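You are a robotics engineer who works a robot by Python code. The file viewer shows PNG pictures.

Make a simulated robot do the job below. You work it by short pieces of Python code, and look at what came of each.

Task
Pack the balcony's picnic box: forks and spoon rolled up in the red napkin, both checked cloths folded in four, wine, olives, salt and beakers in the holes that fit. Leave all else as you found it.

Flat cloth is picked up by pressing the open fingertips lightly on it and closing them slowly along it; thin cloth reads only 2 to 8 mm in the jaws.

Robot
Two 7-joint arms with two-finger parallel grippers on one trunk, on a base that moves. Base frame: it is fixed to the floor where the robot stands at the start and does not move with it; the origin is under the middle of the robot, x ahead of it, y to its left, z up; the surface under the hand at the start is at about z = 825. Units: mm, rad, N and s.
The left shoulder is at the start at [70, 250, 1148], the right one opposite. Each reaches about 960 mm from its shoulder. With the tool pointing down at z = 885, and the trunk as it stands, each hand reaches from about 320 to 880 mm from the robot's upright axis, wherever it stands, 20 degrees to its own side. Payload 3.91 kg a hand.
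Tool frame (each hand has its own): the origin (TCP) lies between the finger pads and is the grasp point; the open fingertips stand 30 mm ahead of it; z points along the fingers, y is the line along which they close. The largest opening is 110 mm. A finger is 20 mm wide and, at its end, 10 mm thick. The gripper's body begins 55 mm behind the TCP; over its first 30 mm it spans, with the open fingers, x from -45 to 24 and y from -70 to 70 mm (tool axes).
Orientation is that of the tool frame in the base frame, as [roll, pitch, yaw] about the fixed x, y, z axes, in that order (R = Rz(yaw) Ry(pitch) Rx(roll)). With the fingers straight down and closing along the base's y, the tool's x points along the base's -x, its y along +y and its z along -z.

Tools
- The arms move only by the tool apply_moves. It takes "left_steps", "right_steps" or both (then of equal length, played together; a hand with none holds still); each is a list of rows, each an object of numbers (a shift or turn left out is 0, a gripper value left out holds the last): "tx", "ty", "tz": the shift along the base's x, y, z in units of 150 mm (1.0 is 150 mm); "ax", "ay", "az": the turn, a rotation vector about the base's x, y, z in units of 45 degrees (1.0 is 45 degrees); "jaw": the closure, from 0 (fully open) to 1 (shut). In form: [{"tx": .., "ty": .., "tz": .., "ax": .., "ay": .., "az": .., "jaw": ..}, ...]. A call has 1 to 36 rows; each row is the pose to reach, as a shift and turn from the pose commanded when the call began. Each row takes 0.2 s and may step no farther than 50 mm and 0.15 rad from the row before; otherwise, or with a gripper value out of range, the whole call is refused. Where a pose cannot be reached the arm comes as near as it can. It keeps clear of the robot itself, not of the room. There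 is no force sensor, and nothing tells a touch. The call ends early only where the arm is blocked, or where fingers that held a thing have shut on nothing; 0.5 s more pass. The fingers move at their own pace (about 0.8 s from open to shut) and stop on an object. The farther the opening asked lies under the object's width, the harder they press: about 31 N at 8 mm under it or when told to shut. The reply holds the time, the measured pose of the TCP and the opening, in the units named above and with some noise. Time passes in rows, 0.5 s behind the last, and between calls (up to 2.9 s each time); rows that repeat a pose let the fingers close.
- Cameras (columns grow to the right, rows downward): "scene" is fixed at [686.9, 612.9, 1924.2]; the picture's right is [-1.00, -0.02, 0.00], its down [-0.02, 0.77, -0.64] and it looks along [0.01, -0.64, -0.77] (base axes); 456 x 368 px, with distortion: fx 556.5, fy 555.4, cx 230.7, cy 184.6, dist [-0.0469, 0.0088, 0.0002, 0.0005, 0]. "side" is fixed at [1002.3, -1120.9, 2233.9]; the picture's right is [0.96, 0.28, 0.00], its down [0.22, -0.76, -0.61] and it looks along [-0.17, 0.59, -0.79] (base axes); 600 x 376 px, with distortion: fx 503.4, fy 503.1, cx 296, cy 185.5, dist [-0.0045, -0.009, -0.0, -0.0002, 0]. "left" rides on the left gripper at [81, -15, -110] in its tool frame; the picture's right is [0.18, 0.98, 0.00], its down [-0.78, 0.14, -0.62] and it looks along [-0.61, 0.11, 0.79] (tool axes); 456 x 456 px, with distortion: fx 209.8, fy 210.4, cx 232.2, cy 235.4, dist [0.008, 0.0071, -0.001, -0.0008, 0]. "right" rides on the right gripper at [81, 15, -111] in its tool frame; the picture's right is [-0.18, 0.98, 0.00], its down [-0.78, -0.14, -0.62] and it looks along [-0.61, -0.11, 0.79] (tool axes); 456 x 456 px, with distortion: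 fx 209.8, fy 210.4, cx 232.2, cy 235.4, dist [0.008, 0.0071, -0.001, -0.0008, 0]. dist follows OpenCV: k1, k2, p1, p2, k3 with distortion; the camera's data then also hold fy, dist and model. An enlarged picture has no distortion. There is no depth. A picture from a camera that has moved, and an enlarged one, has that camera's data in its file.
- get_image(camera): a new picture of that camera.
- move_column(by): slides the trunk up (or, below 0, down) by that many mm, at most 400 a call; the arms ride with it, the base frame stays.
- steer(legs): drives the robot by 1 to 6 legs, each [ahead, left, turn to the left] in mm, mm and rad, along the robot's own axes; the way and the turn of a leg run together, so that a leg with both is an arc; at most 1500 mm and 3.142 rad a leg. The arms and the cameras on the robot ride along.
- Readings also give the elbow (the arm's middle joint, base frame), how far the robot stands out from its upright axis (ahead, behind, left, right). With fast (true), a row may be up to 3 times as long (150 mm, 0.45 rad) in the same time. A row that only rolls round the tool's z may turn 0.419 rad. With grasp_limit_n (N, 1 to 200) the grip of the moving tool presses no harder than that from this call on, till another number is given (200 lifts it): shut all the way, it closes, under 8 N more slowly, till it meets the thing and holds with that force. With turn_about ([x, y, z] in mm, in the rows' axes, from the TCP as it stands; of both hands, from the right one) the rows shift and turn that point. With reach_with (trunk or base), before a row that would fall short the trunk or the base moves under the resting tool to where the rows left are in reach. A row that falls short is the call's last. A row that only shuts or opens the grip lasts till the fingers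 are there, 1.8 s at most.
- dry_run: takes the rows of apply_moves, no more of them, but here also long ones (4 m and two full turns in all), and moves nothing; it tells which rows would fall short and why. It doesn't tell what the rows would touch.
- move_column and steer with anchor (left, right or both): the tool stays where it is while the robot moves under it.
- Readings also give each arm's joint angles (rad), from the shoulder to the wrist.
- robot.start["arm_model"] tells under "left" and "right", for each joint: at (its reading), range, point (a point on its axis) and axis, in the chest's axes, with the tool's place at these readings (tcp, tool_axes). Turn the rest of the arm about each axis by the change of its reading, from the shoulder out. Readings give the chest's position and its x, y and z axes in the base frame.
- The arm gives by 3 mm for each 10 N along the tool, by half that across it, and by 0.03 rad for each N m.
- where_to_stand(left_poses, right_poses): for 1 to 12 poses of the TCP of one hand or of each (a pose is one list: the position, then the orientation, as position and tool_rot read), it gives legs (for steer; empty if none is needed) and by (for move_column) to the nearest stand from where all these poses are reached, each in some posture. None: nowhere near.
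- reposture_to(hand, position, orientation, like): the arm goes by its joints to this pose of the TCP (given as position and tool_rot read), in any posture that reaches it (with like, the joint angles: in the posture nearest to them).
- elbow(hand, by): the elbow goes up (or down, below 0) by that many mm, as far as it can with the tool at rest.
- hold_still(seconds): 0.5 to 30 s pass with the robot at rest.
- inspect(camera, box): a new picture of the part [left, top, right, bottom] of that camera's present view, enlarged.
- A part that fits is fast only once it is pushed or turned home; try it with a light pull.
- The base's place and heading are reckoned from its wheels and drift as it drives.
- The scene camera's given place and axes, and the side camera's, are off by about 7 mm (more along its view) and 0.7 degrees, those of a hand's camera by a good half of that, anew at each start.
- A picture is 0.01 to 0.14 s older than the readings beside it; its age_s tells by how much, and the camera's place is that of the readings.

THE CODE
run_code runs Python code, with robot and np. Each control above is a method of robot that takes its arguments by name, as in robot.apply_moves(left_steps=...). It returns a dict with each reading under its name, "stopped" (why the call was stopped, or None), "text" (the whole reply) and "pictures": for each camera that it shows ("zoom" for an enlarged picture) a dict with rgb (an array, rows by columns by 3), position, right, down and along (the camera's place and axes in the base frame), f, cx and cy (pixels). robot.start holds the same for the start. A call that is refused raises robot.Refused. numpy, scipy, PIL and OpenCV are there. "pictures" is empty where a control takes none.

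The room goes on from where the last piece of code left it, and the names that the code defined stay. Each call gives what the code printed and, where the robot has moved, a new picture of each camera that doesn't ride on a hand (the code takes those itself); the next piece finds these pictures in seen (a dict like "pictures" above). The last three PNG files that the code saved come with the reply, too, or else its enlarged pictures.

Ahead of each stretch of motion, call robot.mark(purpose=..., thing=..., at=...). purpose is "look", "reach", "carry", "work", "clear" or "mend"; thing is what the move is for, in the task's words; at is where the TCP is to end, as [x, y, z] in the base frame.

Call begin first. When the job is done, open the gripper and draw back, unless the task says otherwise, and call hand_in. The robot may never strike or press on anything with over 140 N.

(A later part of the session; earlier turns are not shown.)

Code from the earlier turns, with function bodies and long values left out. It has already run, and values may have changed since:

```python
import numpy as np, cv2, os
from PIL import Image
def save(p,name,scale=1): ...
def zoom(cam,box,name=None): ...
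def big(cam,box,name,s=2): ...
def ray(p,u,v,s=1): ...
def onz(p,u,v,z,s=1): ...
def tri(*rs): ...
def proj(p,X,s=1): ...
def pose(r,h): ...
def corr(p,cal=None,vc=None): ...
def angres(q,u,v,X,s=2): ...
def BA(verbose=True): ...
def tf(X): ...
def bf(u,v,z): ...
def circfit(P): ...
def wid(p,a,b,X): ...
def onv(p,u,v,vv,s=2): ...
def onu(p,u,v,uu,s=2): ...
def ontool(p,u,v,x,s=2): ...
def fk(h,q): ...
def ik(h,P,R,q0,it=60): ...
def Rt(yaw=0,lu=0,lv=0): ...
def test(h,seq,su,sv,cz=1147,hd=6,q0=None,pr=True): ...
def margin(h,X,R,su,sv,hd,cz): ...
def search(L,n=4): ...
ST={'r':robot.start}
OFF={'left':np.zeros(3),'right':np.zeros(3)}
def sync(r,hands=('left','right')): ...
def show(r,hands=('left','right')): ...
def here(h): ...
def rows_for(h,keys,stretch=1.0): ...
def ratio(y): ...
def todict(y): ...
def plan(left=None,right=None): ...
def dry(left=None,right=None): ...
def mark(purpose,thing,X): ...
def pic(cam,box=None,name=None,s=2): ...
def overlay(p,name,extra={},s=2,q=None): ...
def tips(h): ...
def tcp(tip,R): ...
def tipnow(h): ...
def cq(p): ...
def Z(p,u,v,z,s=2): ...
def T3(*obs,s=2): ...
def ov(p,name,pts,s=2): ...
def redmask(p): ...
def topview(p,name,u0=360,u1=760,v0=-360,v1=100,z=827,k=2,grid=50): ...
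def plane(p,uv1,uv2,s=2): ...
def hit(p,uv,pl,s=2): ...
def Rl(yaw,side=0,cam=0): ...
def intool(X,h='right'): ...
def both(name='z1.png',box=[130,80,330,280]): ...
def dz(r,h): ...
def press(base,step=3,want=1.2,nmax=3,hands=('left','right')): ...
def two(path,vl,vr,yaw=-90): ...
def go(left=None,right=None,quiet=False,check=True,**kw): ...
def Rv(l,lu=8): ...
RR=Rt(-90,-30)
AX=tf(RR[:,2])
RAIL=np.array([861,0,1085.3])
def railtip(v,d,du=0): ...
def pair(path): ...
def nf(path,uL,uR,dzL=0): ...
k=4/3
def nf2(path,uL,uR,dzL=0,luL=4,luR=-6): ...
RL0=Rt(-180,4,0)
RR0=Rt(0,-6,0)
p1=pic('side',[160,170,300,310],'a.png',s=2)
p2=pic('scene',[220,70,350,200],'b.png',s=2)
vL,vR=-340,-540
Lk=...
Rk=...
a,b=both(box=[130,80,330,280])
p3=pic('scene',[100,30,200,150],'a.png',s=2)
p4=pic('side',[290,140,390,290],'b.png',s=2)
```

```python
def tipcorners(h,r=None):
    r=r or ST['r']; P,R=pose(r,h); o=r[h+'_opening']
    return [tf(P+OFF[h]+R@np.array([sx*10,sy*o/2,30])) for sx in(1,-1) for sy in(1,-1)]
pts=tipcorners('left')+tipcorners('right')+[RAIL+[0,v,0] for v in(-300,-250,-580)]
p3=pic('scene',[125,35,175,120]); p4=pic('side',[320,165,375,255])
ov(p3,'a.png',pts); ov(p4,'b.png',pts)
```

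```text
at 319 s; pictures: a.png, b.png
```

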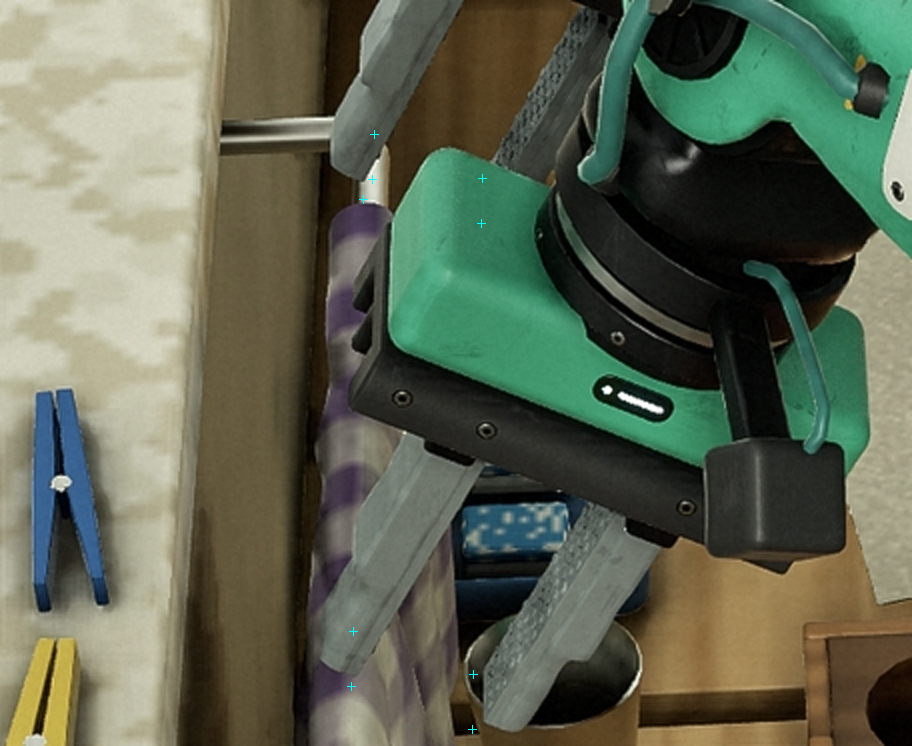

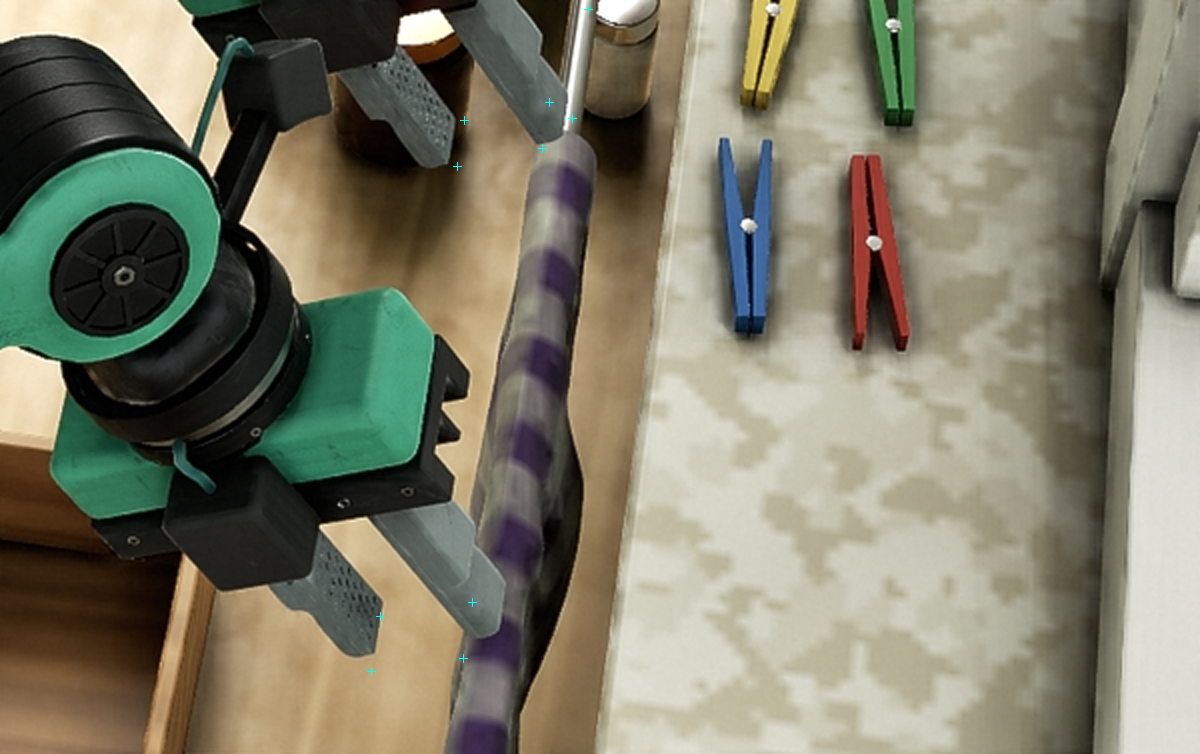

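```python
def rk(rows):
    return dict(left=[(t,tcp(railtip(vL,d+3,0.5),RR),RR,o) for t,d,o in rows],right=[(t,tcp(railtip(vR,d+1,-3),RR),RR,o) for t,d,o in rows])
mark('reach','purple checked cloth',tcp(railtip(vR,10),RR))
r=go(**rk([(6,10,32)]))
r=go(**rk([(1,10,0)]),grasp_limit_n=10)
a,b=both(box=[130,80,330,280])
p4=pic('side',[320,165,375,255],'b.png')
```

```text
6 rows
left at [ 851.9 -339.3 1100.1] meas-cmd [-1.   0.7 -0.1] rot err 0.003 open 32.0 q [1.71, -0.216, -1.92, 0.714, 1.504, -1.121, -0.553]
right at [ 848.3 -539.7 1099.6] meas-cmd [-0.6  0.3 -0.7] rot err 0.003 open 32.0 q [1.705, 0.738, -1.784, 1.306, -1.752, 1.04, -0.925]
1 rows
left at [ 852.4 -339.3 1101. ] meas-cmd [-0.5  0.7  0.8] rot err 0.007 open 12.5 q [1.71, -0.218, -1.92, 0.71, 1.499, -1.126, -0.555]
right at [ 849.  -539.3 1100.4] meas-cmd [0.1 0.7 0.1] rot err 0.005 open 12.8 q [1.707, 0.738, -1.782, 1.307, -1.756, 1.04, -0.92]
at 324 s; pictures: scene, side, z1.png, b.png
```

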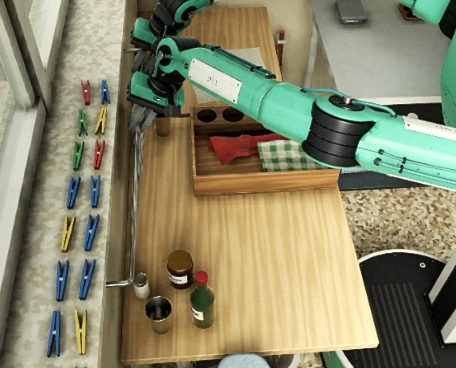

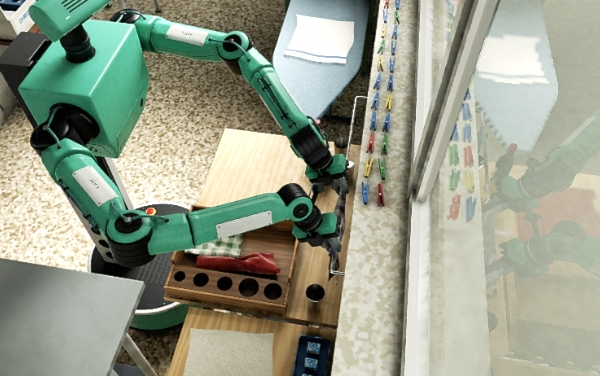

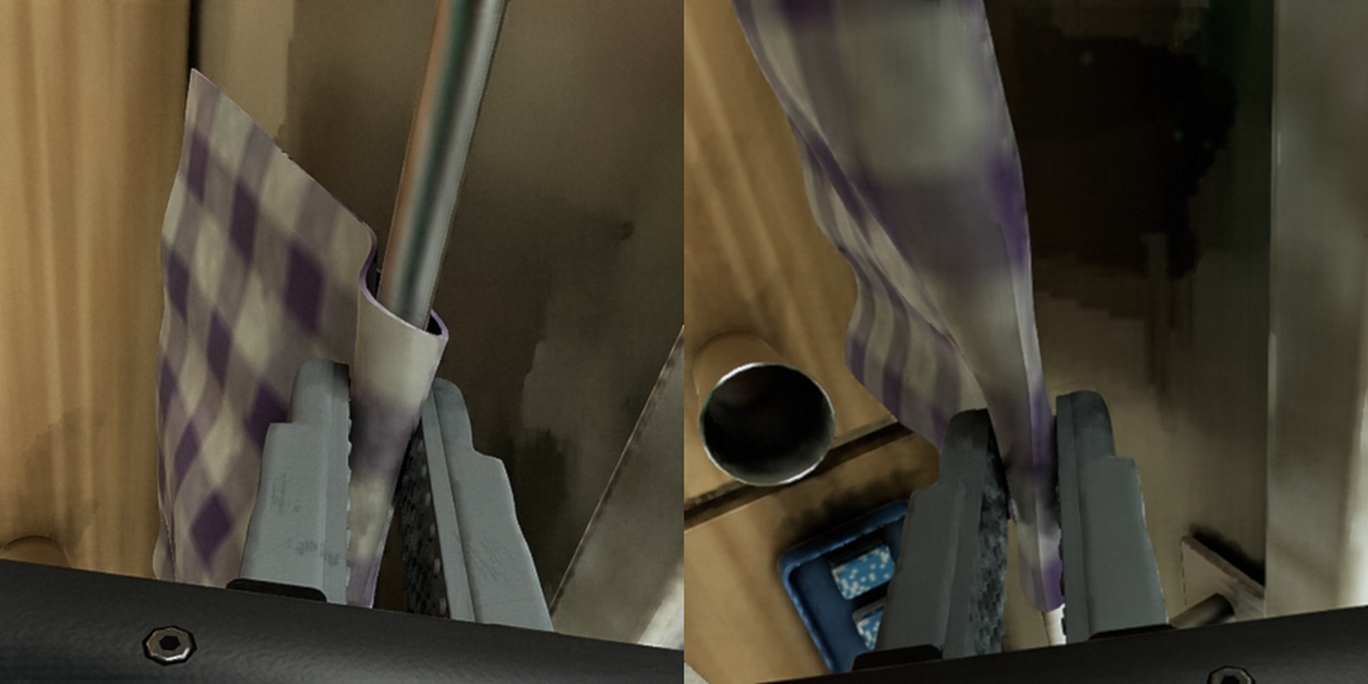

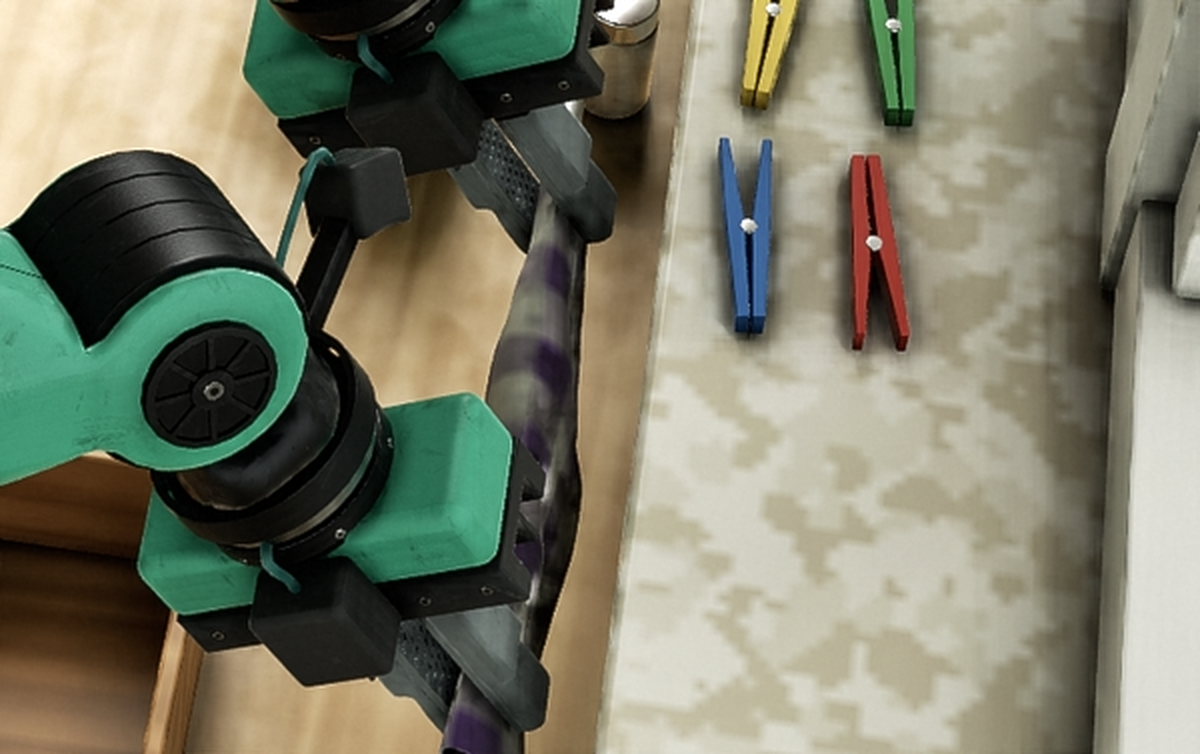

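```python
mark('work','purple checked cloth',tcp(railtip(vR,-14),RR))
r=go(**rk([(10,-14,0)]))
a,b=both(box=[130,80,330,280])
p4=pic('side',[320,165,375,255],'b.png')
```

```text
10 rows
left at [ 839.4 -339.9 1121. ] meas-cmd [-1.5  0.1 -0. ] rot err 0.004 open 2.6 q [1.751, -0.187, -1.902, 0.796, 1.494, -1.15, -0.51]
right at [ 835.4 -539.7 1120.4] meas-cmd [-1.5  0.3 -0.7] rot err 0.004 open 2.6 q [1.738, 0.766, -1.773, 1.363, -1.754, 1.077, -0.904]
at 328 s; pictures: scene, side, z1.png, b.png
```

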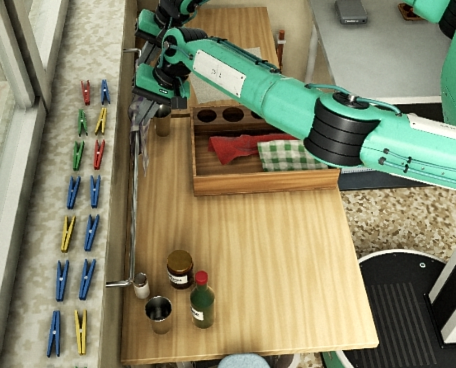

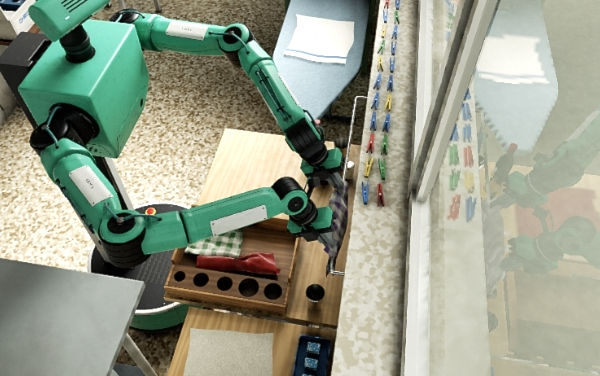

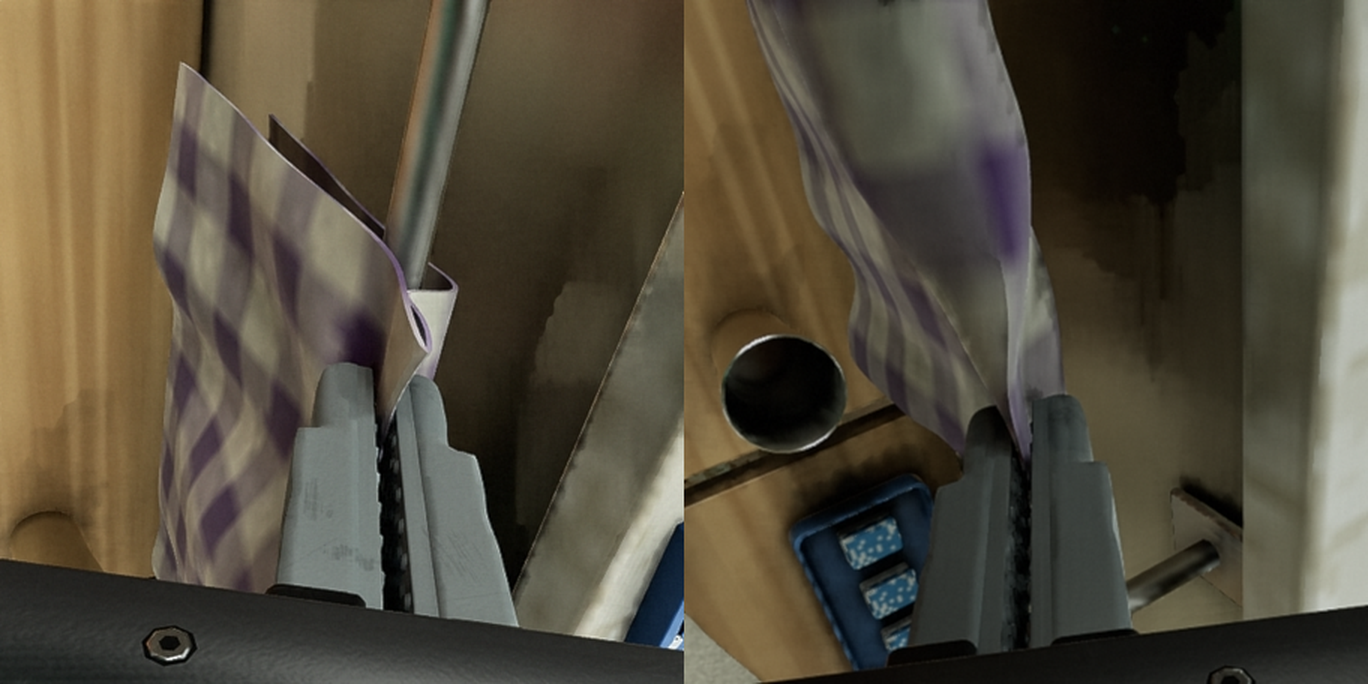

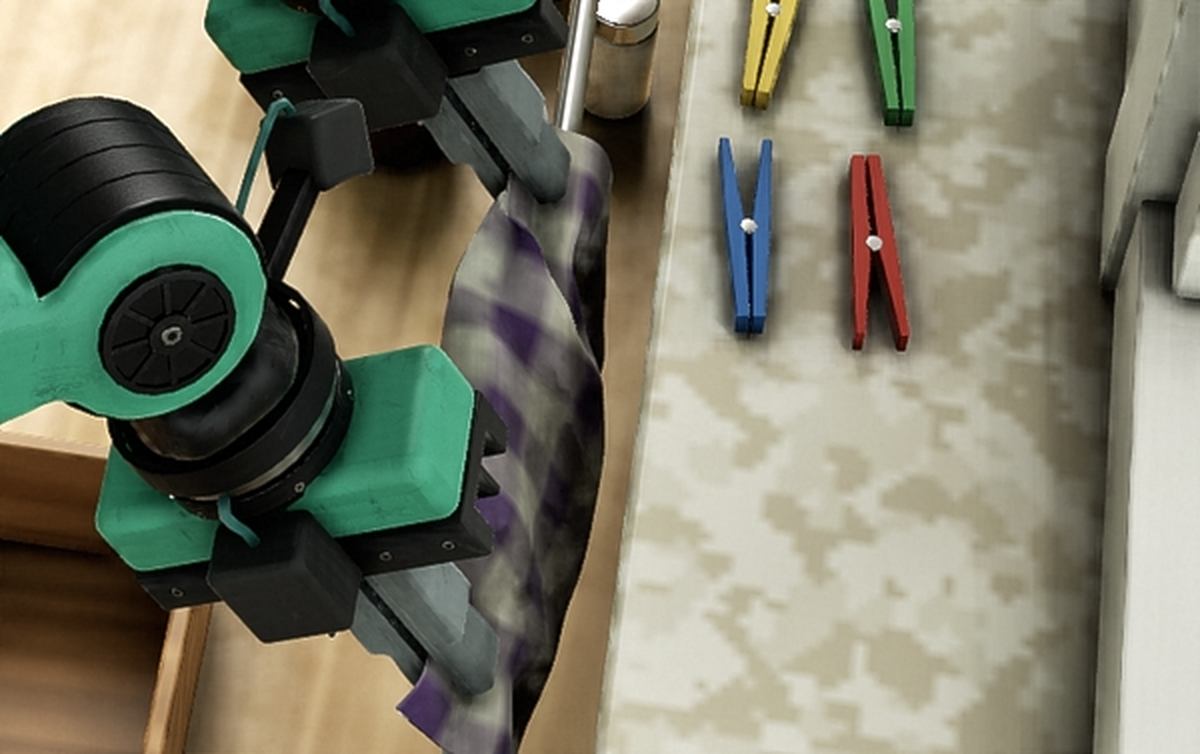

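```python
K=pair([(4,838,-340,-540,1165,-30,0),(8,790,-340,-540,1243,-30,0),(12,700,-305,-505,1225,-24,0),(18,560,-140,-340,1110,-8,0),(23,480,-66,-266,1020,2,0)])
mark('carry','purple checked cloth',(480,-266,1050))
r=go(**K,grasp_limit_n=200)
a,b=both(box=[100,60,360,320])
p1=pic('side',[170,100,310,220],'a.png',s=2)
p2=pic('scene',[230,160,400,330],'b.png',s=2)
```

```text
23 rows
left at [ 480.5  -65.5 1050.4] meas-cmd [-0.5  0.5  0.5] rot err 0.005 open 2.6 q [1.871, 0.7, -1.981, 2.22, 1.665, -1.272, -0.117]
right at [ 481.  -264.9 1050.4] meas-cmd [-0.   1.1  0.4] rot err 0.005 open 2.6 q [1.747, 0.482, -1.815, 2.114, -1.489, 1.356, 0.03]
at 334 s; pictures: scene, side, z1.png, a.png, b.png
```

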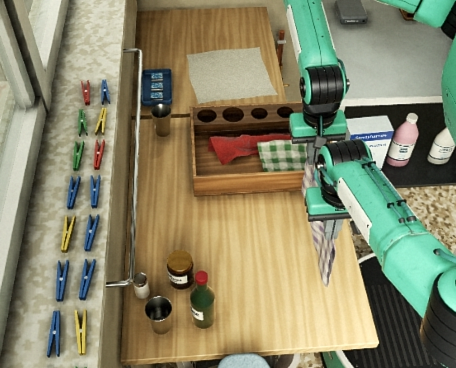

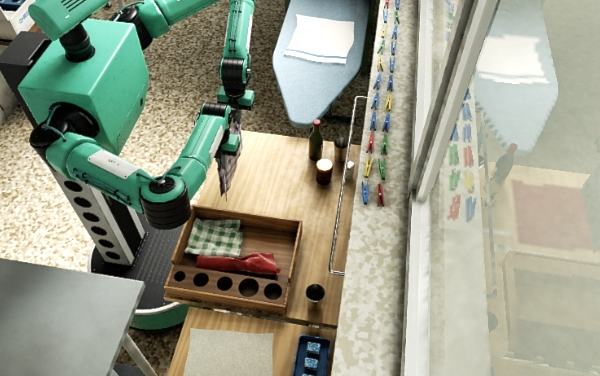

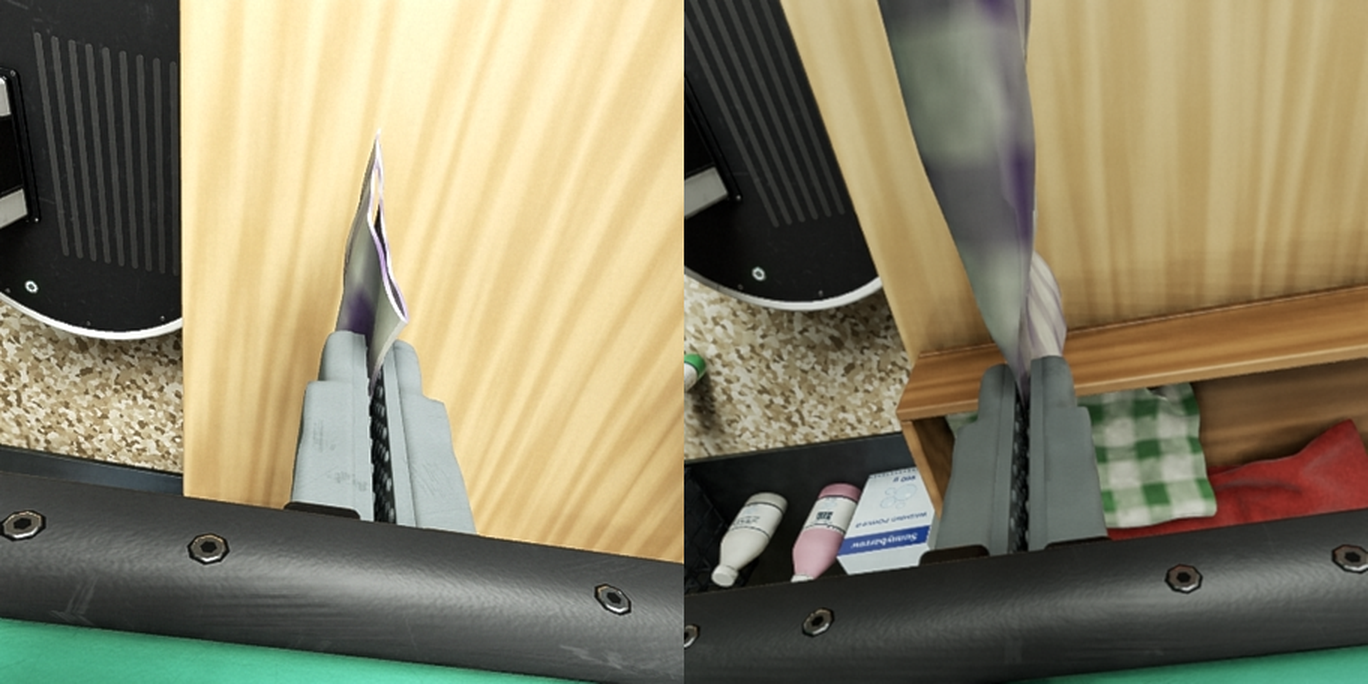

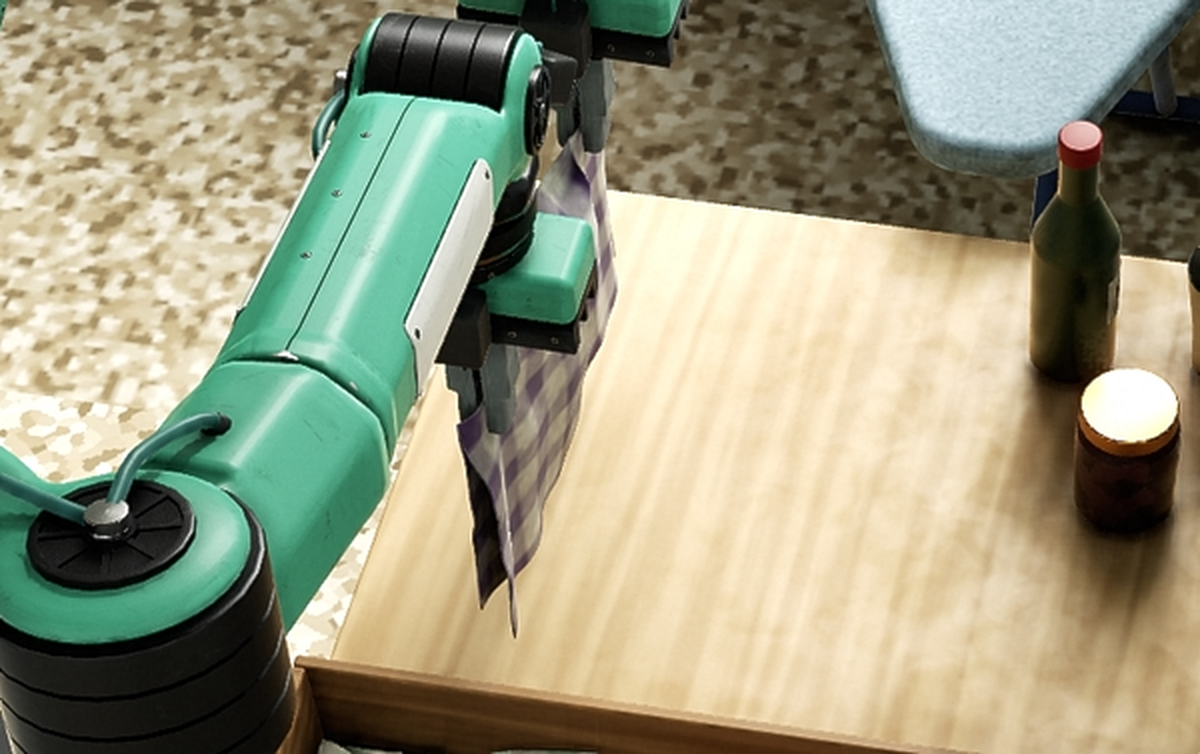

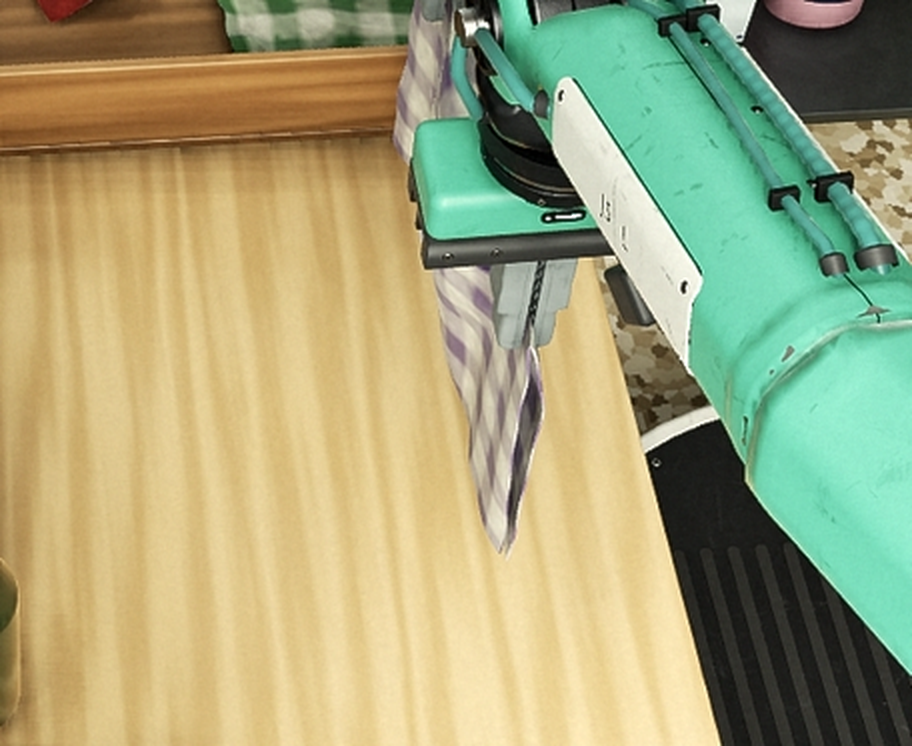

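```python
print('left corner',T3((p2,507,557),(a,378*k,128*k)))
K=pair([(3,442,-66,-266,994,4,0),(5,452,-66,-266,972,6,0),(9,520,-66,-266,955,10,0),(13,570,-66,-266,903,16,0),(16,604,-66,-266,853,20,0),(18,616,-66,-266,836,20,0)])
mark('work','purple checked cloth',(626,-266,864))
r=go(**K)
a,b=both(box=[30,30,430,430])
p1=pic('side',[190,110,330,230],'a.png',s=2)
p2=pic('scene',[210,180,380,350],'b.png',s=2)
```

```text
left corner (array([473.8, -21. , 890. ]), [0.0, 0.0])
18 rows
left at [625.3 -65.4 864.6] meas-cmd [-0.9  0.6  0.5] rot err 0.005 open 2.6 q [1.464, 0.442, -2.007, 1.393, 1.85, -1.293, -0.703]
right at [ 625.9 -265.6  865.4] meas-cmd [-0.3  0.4  1.2] rot err 0.003 open 2.6 q [1.389, 0.281, -1.878, 1.292, -1.347, 1.37, -0.611]
at 338 s; pictures: scene, side, z1.png, a.png, b.png
```

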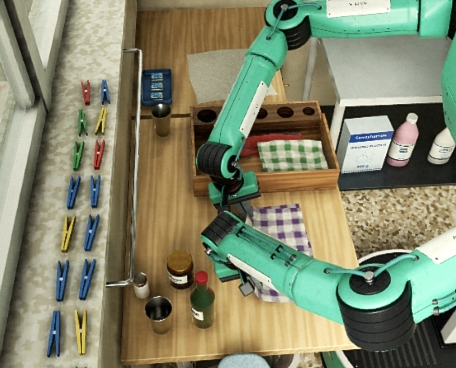

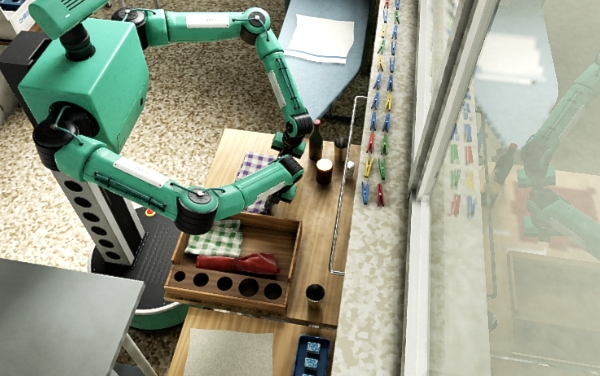

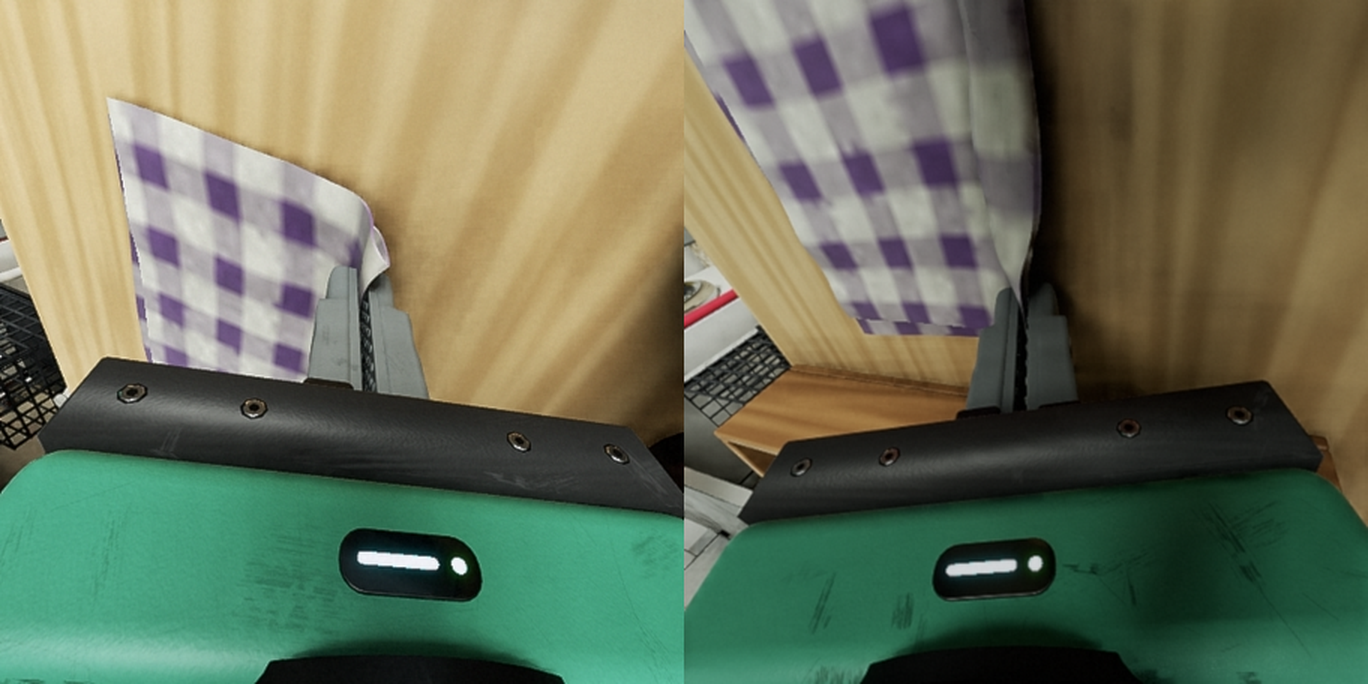

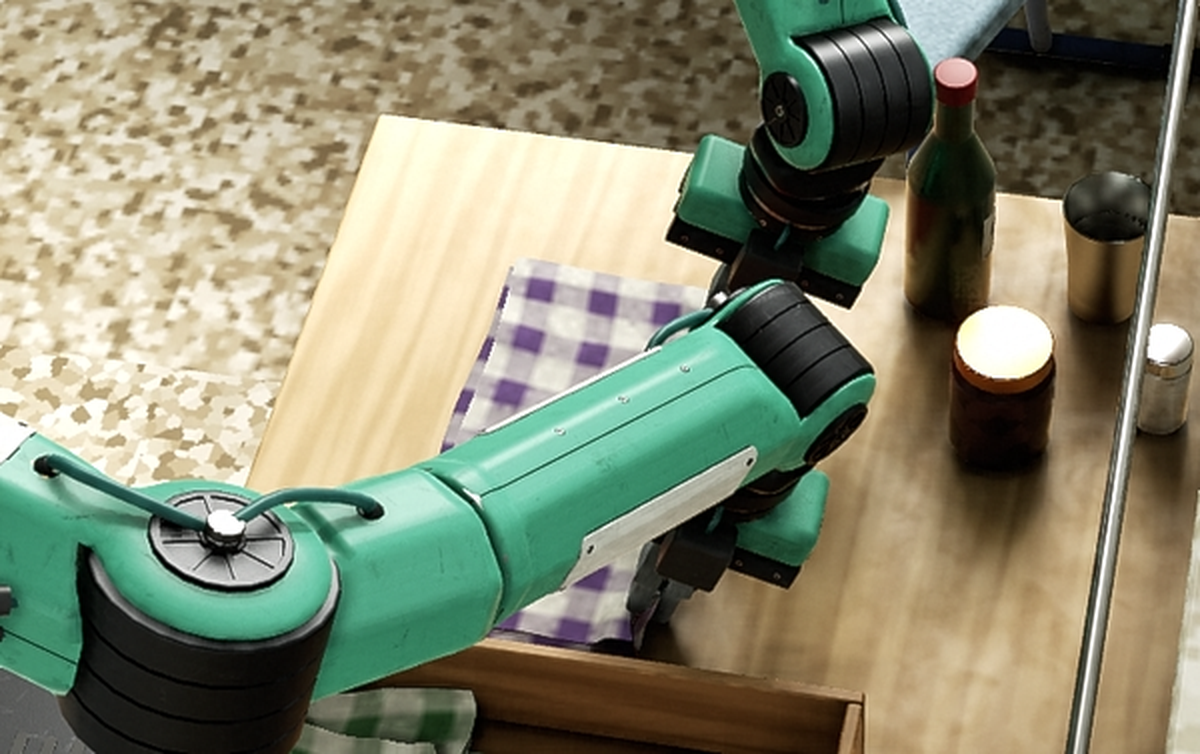

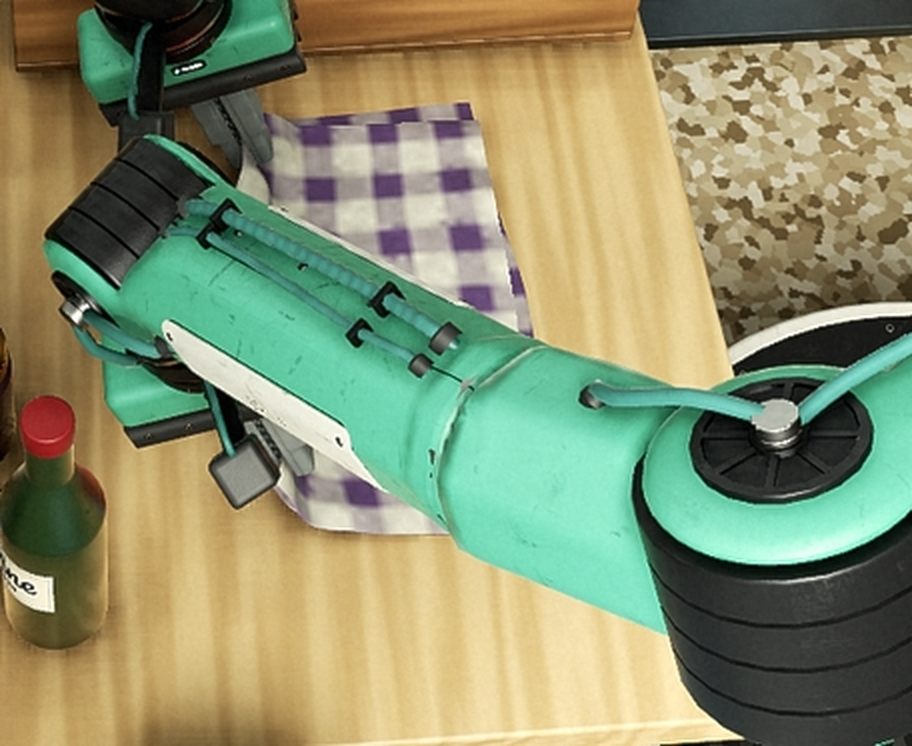

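```python
def kk(t,tip,R,o): return (t,tcp(tip,R),R,o)
L=[kk(3,(618,-66,838),Rt(-90,20),22),kk(6,(626,-68,874),Rt(-90,13),24),kk(11,(606,-108,900),Rt(-130,6),45),kk(17,(597,-158,876),RL0,64),kk(19,(597,-158,870),RL0,64)]
R=[kk(3,(618,-266,838),Rt(-90,20),22),kk(6,(626,-266,874),Rt(-90,13),24),kk(11,(545,-255,900),Rt(-48,0),45),kk(17,(502,-178,880),Rt(-4,-6),64),kk(19,(501,-160,870),RR0,64)]
mark('reach','purple checked cloth',(498,-160,900))
r=go(left=L,right=R)
p1=pic('side',[190,110,330,230],'a.png',s=2)
p2=pic('scene',[210,180,380,350])
pl=pic('left'); pr=pic('right')
i1=topview(pl,None,430,680,-320,20,828,2,25); i2=topview(pr,None,430,680,-320,20,828,2,25); i3=topview(p2,None,430,680,-320,20,828,2,25); i4=topview(p1,None,430,680,-320,20,828,2,25)
Image.fromarray(np.concatenate([np.concatenate([i1,i2],1),np.concatenate([i3,i4],1)],0)).save('b.png')
```

```text
26 rows
left at [ 598.2 -158.2  900.6] meas-cmd [-0.9 -0.2  0.7] rot err 0.005 open 63.4 q [1.546, 0.354, -1.995, 1.648, 1.576, -1.162, -1.854]
right at [ 497.3 -159.1  899.9] meas-cmd [-0.6  0.9  0. ] rot err 0.004 open 65.0 q [1.552, 0.131, -2.016, 1.854, -1.838, 1.173, -1.337]
at 344 s; pictures: scene, side, a.png, b.png
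```

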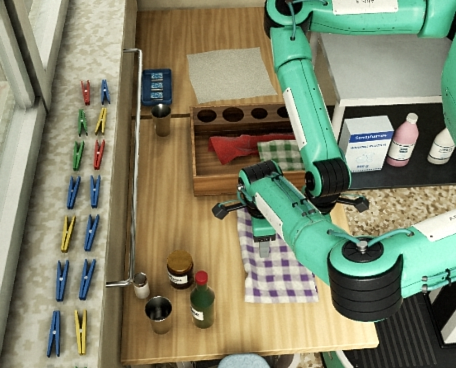

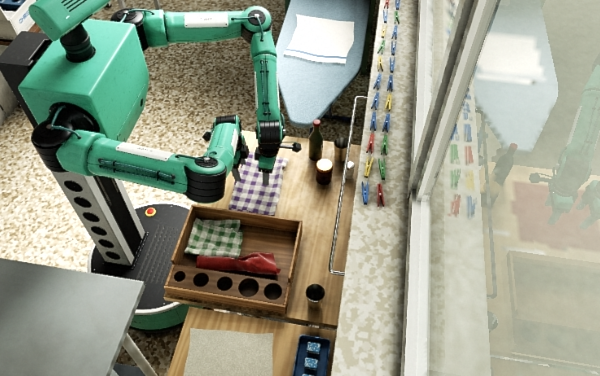

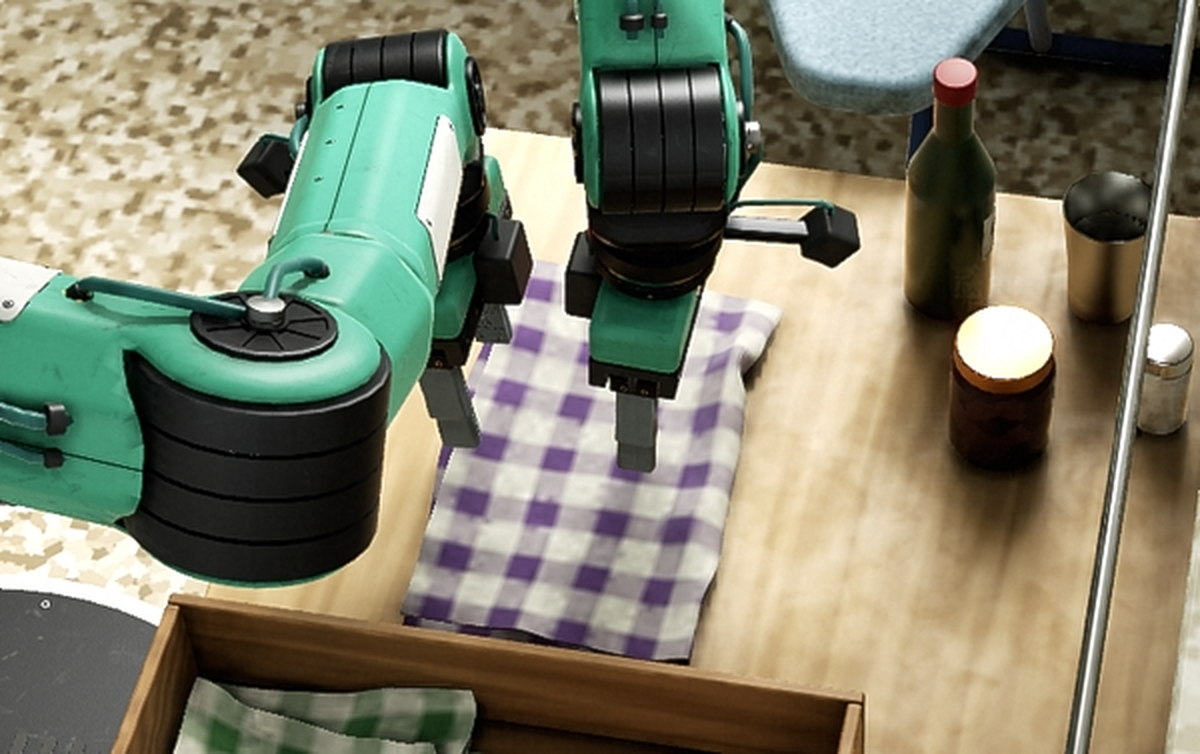

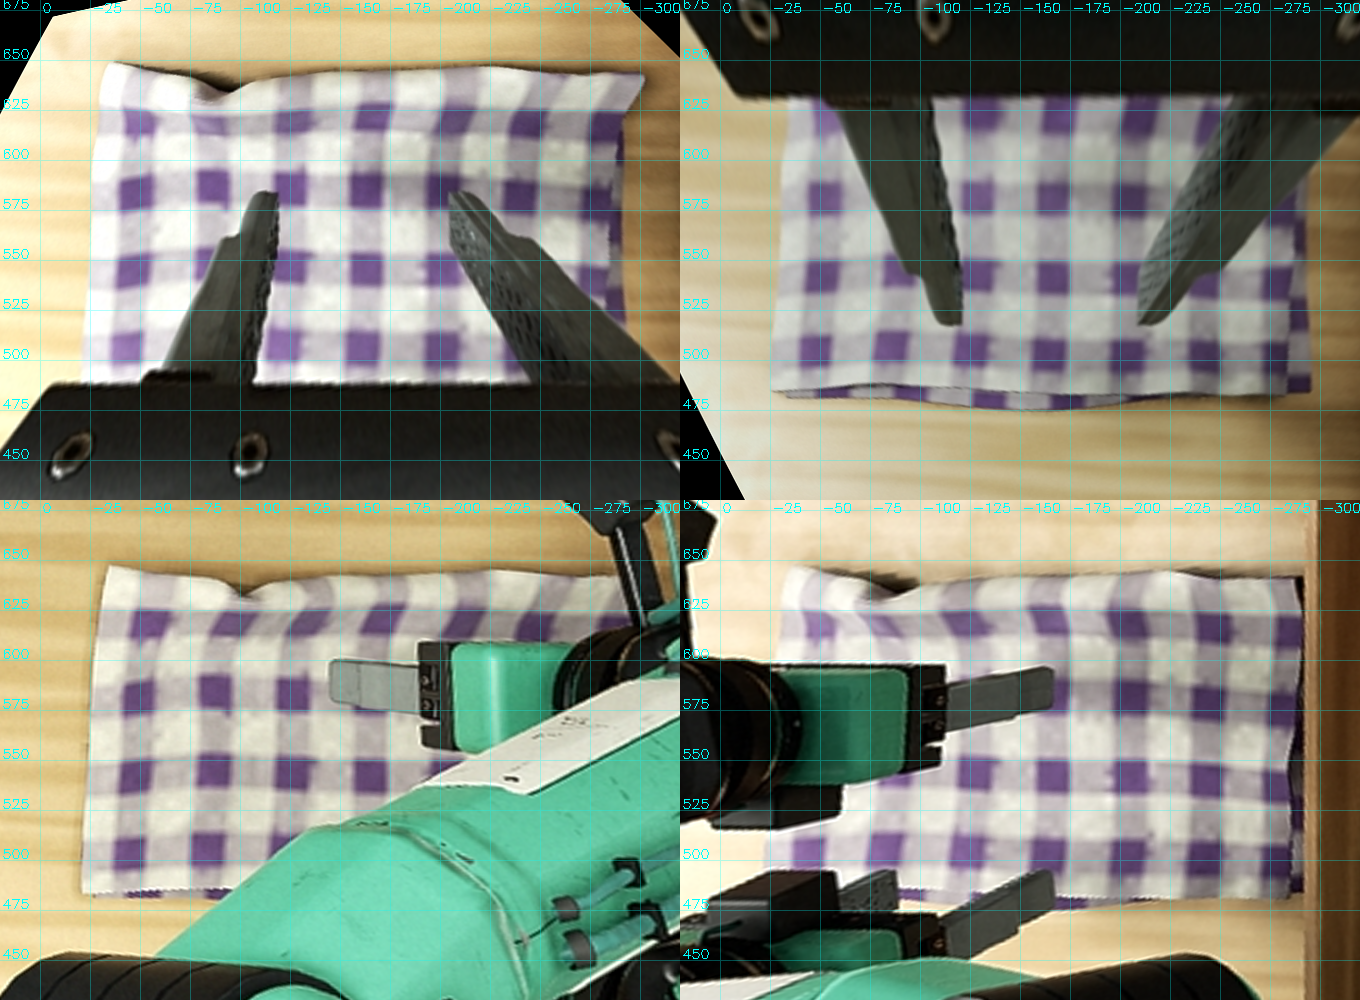

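```python
uL,uR=607,509
mark('reach','purple checked cloth',(506,-151,853))
r=go(left=[kk(4,(uL,-150.5,832),RL0,64),kk(6,(uL,-150.5,824.3),RL0,64)],right=[kk(4,(uR,-151,831),RR0,64),kk(6,(uR,-151,822.5),RR0,64)])
g=(dz(r,'left'),dz(r,'right')); print(g)
assert min(g)>1.3
mark('work','purple checked cloth',(506,-171,854))
r=go(left=[kk(9,(uL,-170.5,825),RL0,0)],right=[kk(9,(uR,-171,823.2),RR0,0)])
a,b=both(box=[60,60,400,400])
```

```text
6 rows
left at [ 608.1 -150.3  856.4] meas-cmd [-1.   0.2  2.2] rot err 0.005 open 63.4 q [1.47, 0.344, -2.011, 1.564, 1.531, -1.119, -1.899]
right at [ 505.  -149.8  855.5] meas-cmd [-0.9  1.2  3.1] rot err 0.004 open 62.4 q [1.475, 0.094, -2.054, 1.754, -1.888, 1.129, -1.361]
(np.float64(2.219151194660185), np.float64(3.1350334530853843))
9 rows
left at [ 607.9 -169.7  856.5] meas-cmd [-1.1  0.8  1.6] rot err 0.004 open 9.6 q [1.471, 0.298, -2.012, 1.538, 1.546, -1.121, -1.885]
right at [ 505.2 -169.   855.7] meas-cmd [-0.7  2.   2.6] rot err 0.004 open 4.2 q [1.484, 0.14, -2.066, 1.796, -1.908, 1.117, -1.363]
at 348 s; pictures: scene, side, z1.png
```

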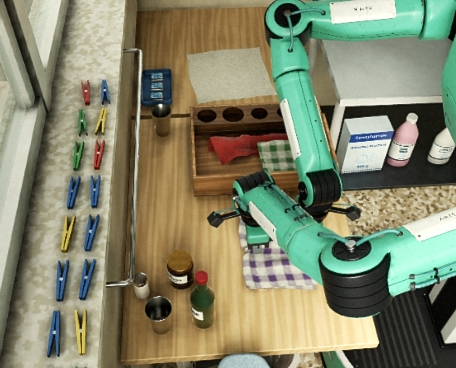

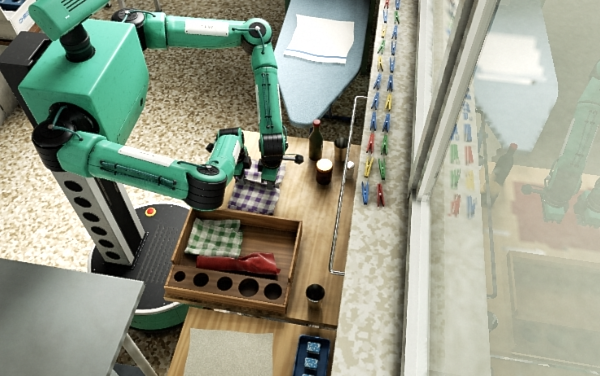

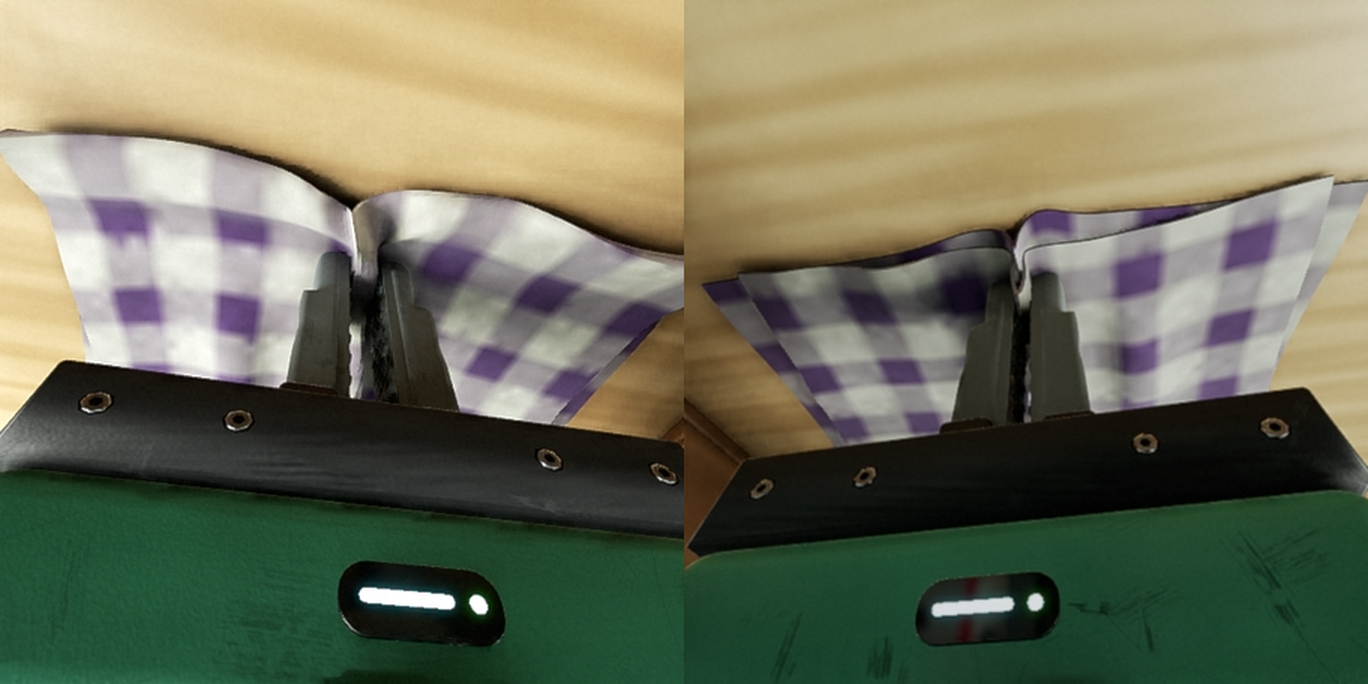

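```python
mark('work','purple checked cloth',(506,-180,1000))
r=go(left=[kk(3,(uL,-171,860),RL0,0),kk(8,(uL,-180,970),RL0,0)],right=[kk(3,(uR,-171.5,860),RR0,0),kk(8,(uR,-180.5,970),RR0,0)])
a,b=both(box=[100,60,360,320])
p1=pic('side',[210,120,310,210],'a.png',s=2)
p2=pic('scene',[210,160,330,300],'b.png',s=2)
```

```text
8 rows
left at [ 608.5 -179.9 1000.1] meas-cmd [-0.6  0.1  0.2] rot err 0.002 open 9.3 q [1.677, 0.342, -1.899, 1.667, 1.71, -1.29, -1.861]
right at [ 504.8 -180.5 1000. ] meas-cmd [-1.1 -0.   0.1] rot err 0.002 open 4.2 q [1.717, 0.225, -1.911, 1.963, -1.667, 1.248, -1.398]
at 351 s; pictures: scene, side, z1.png, a.png, b.png
```

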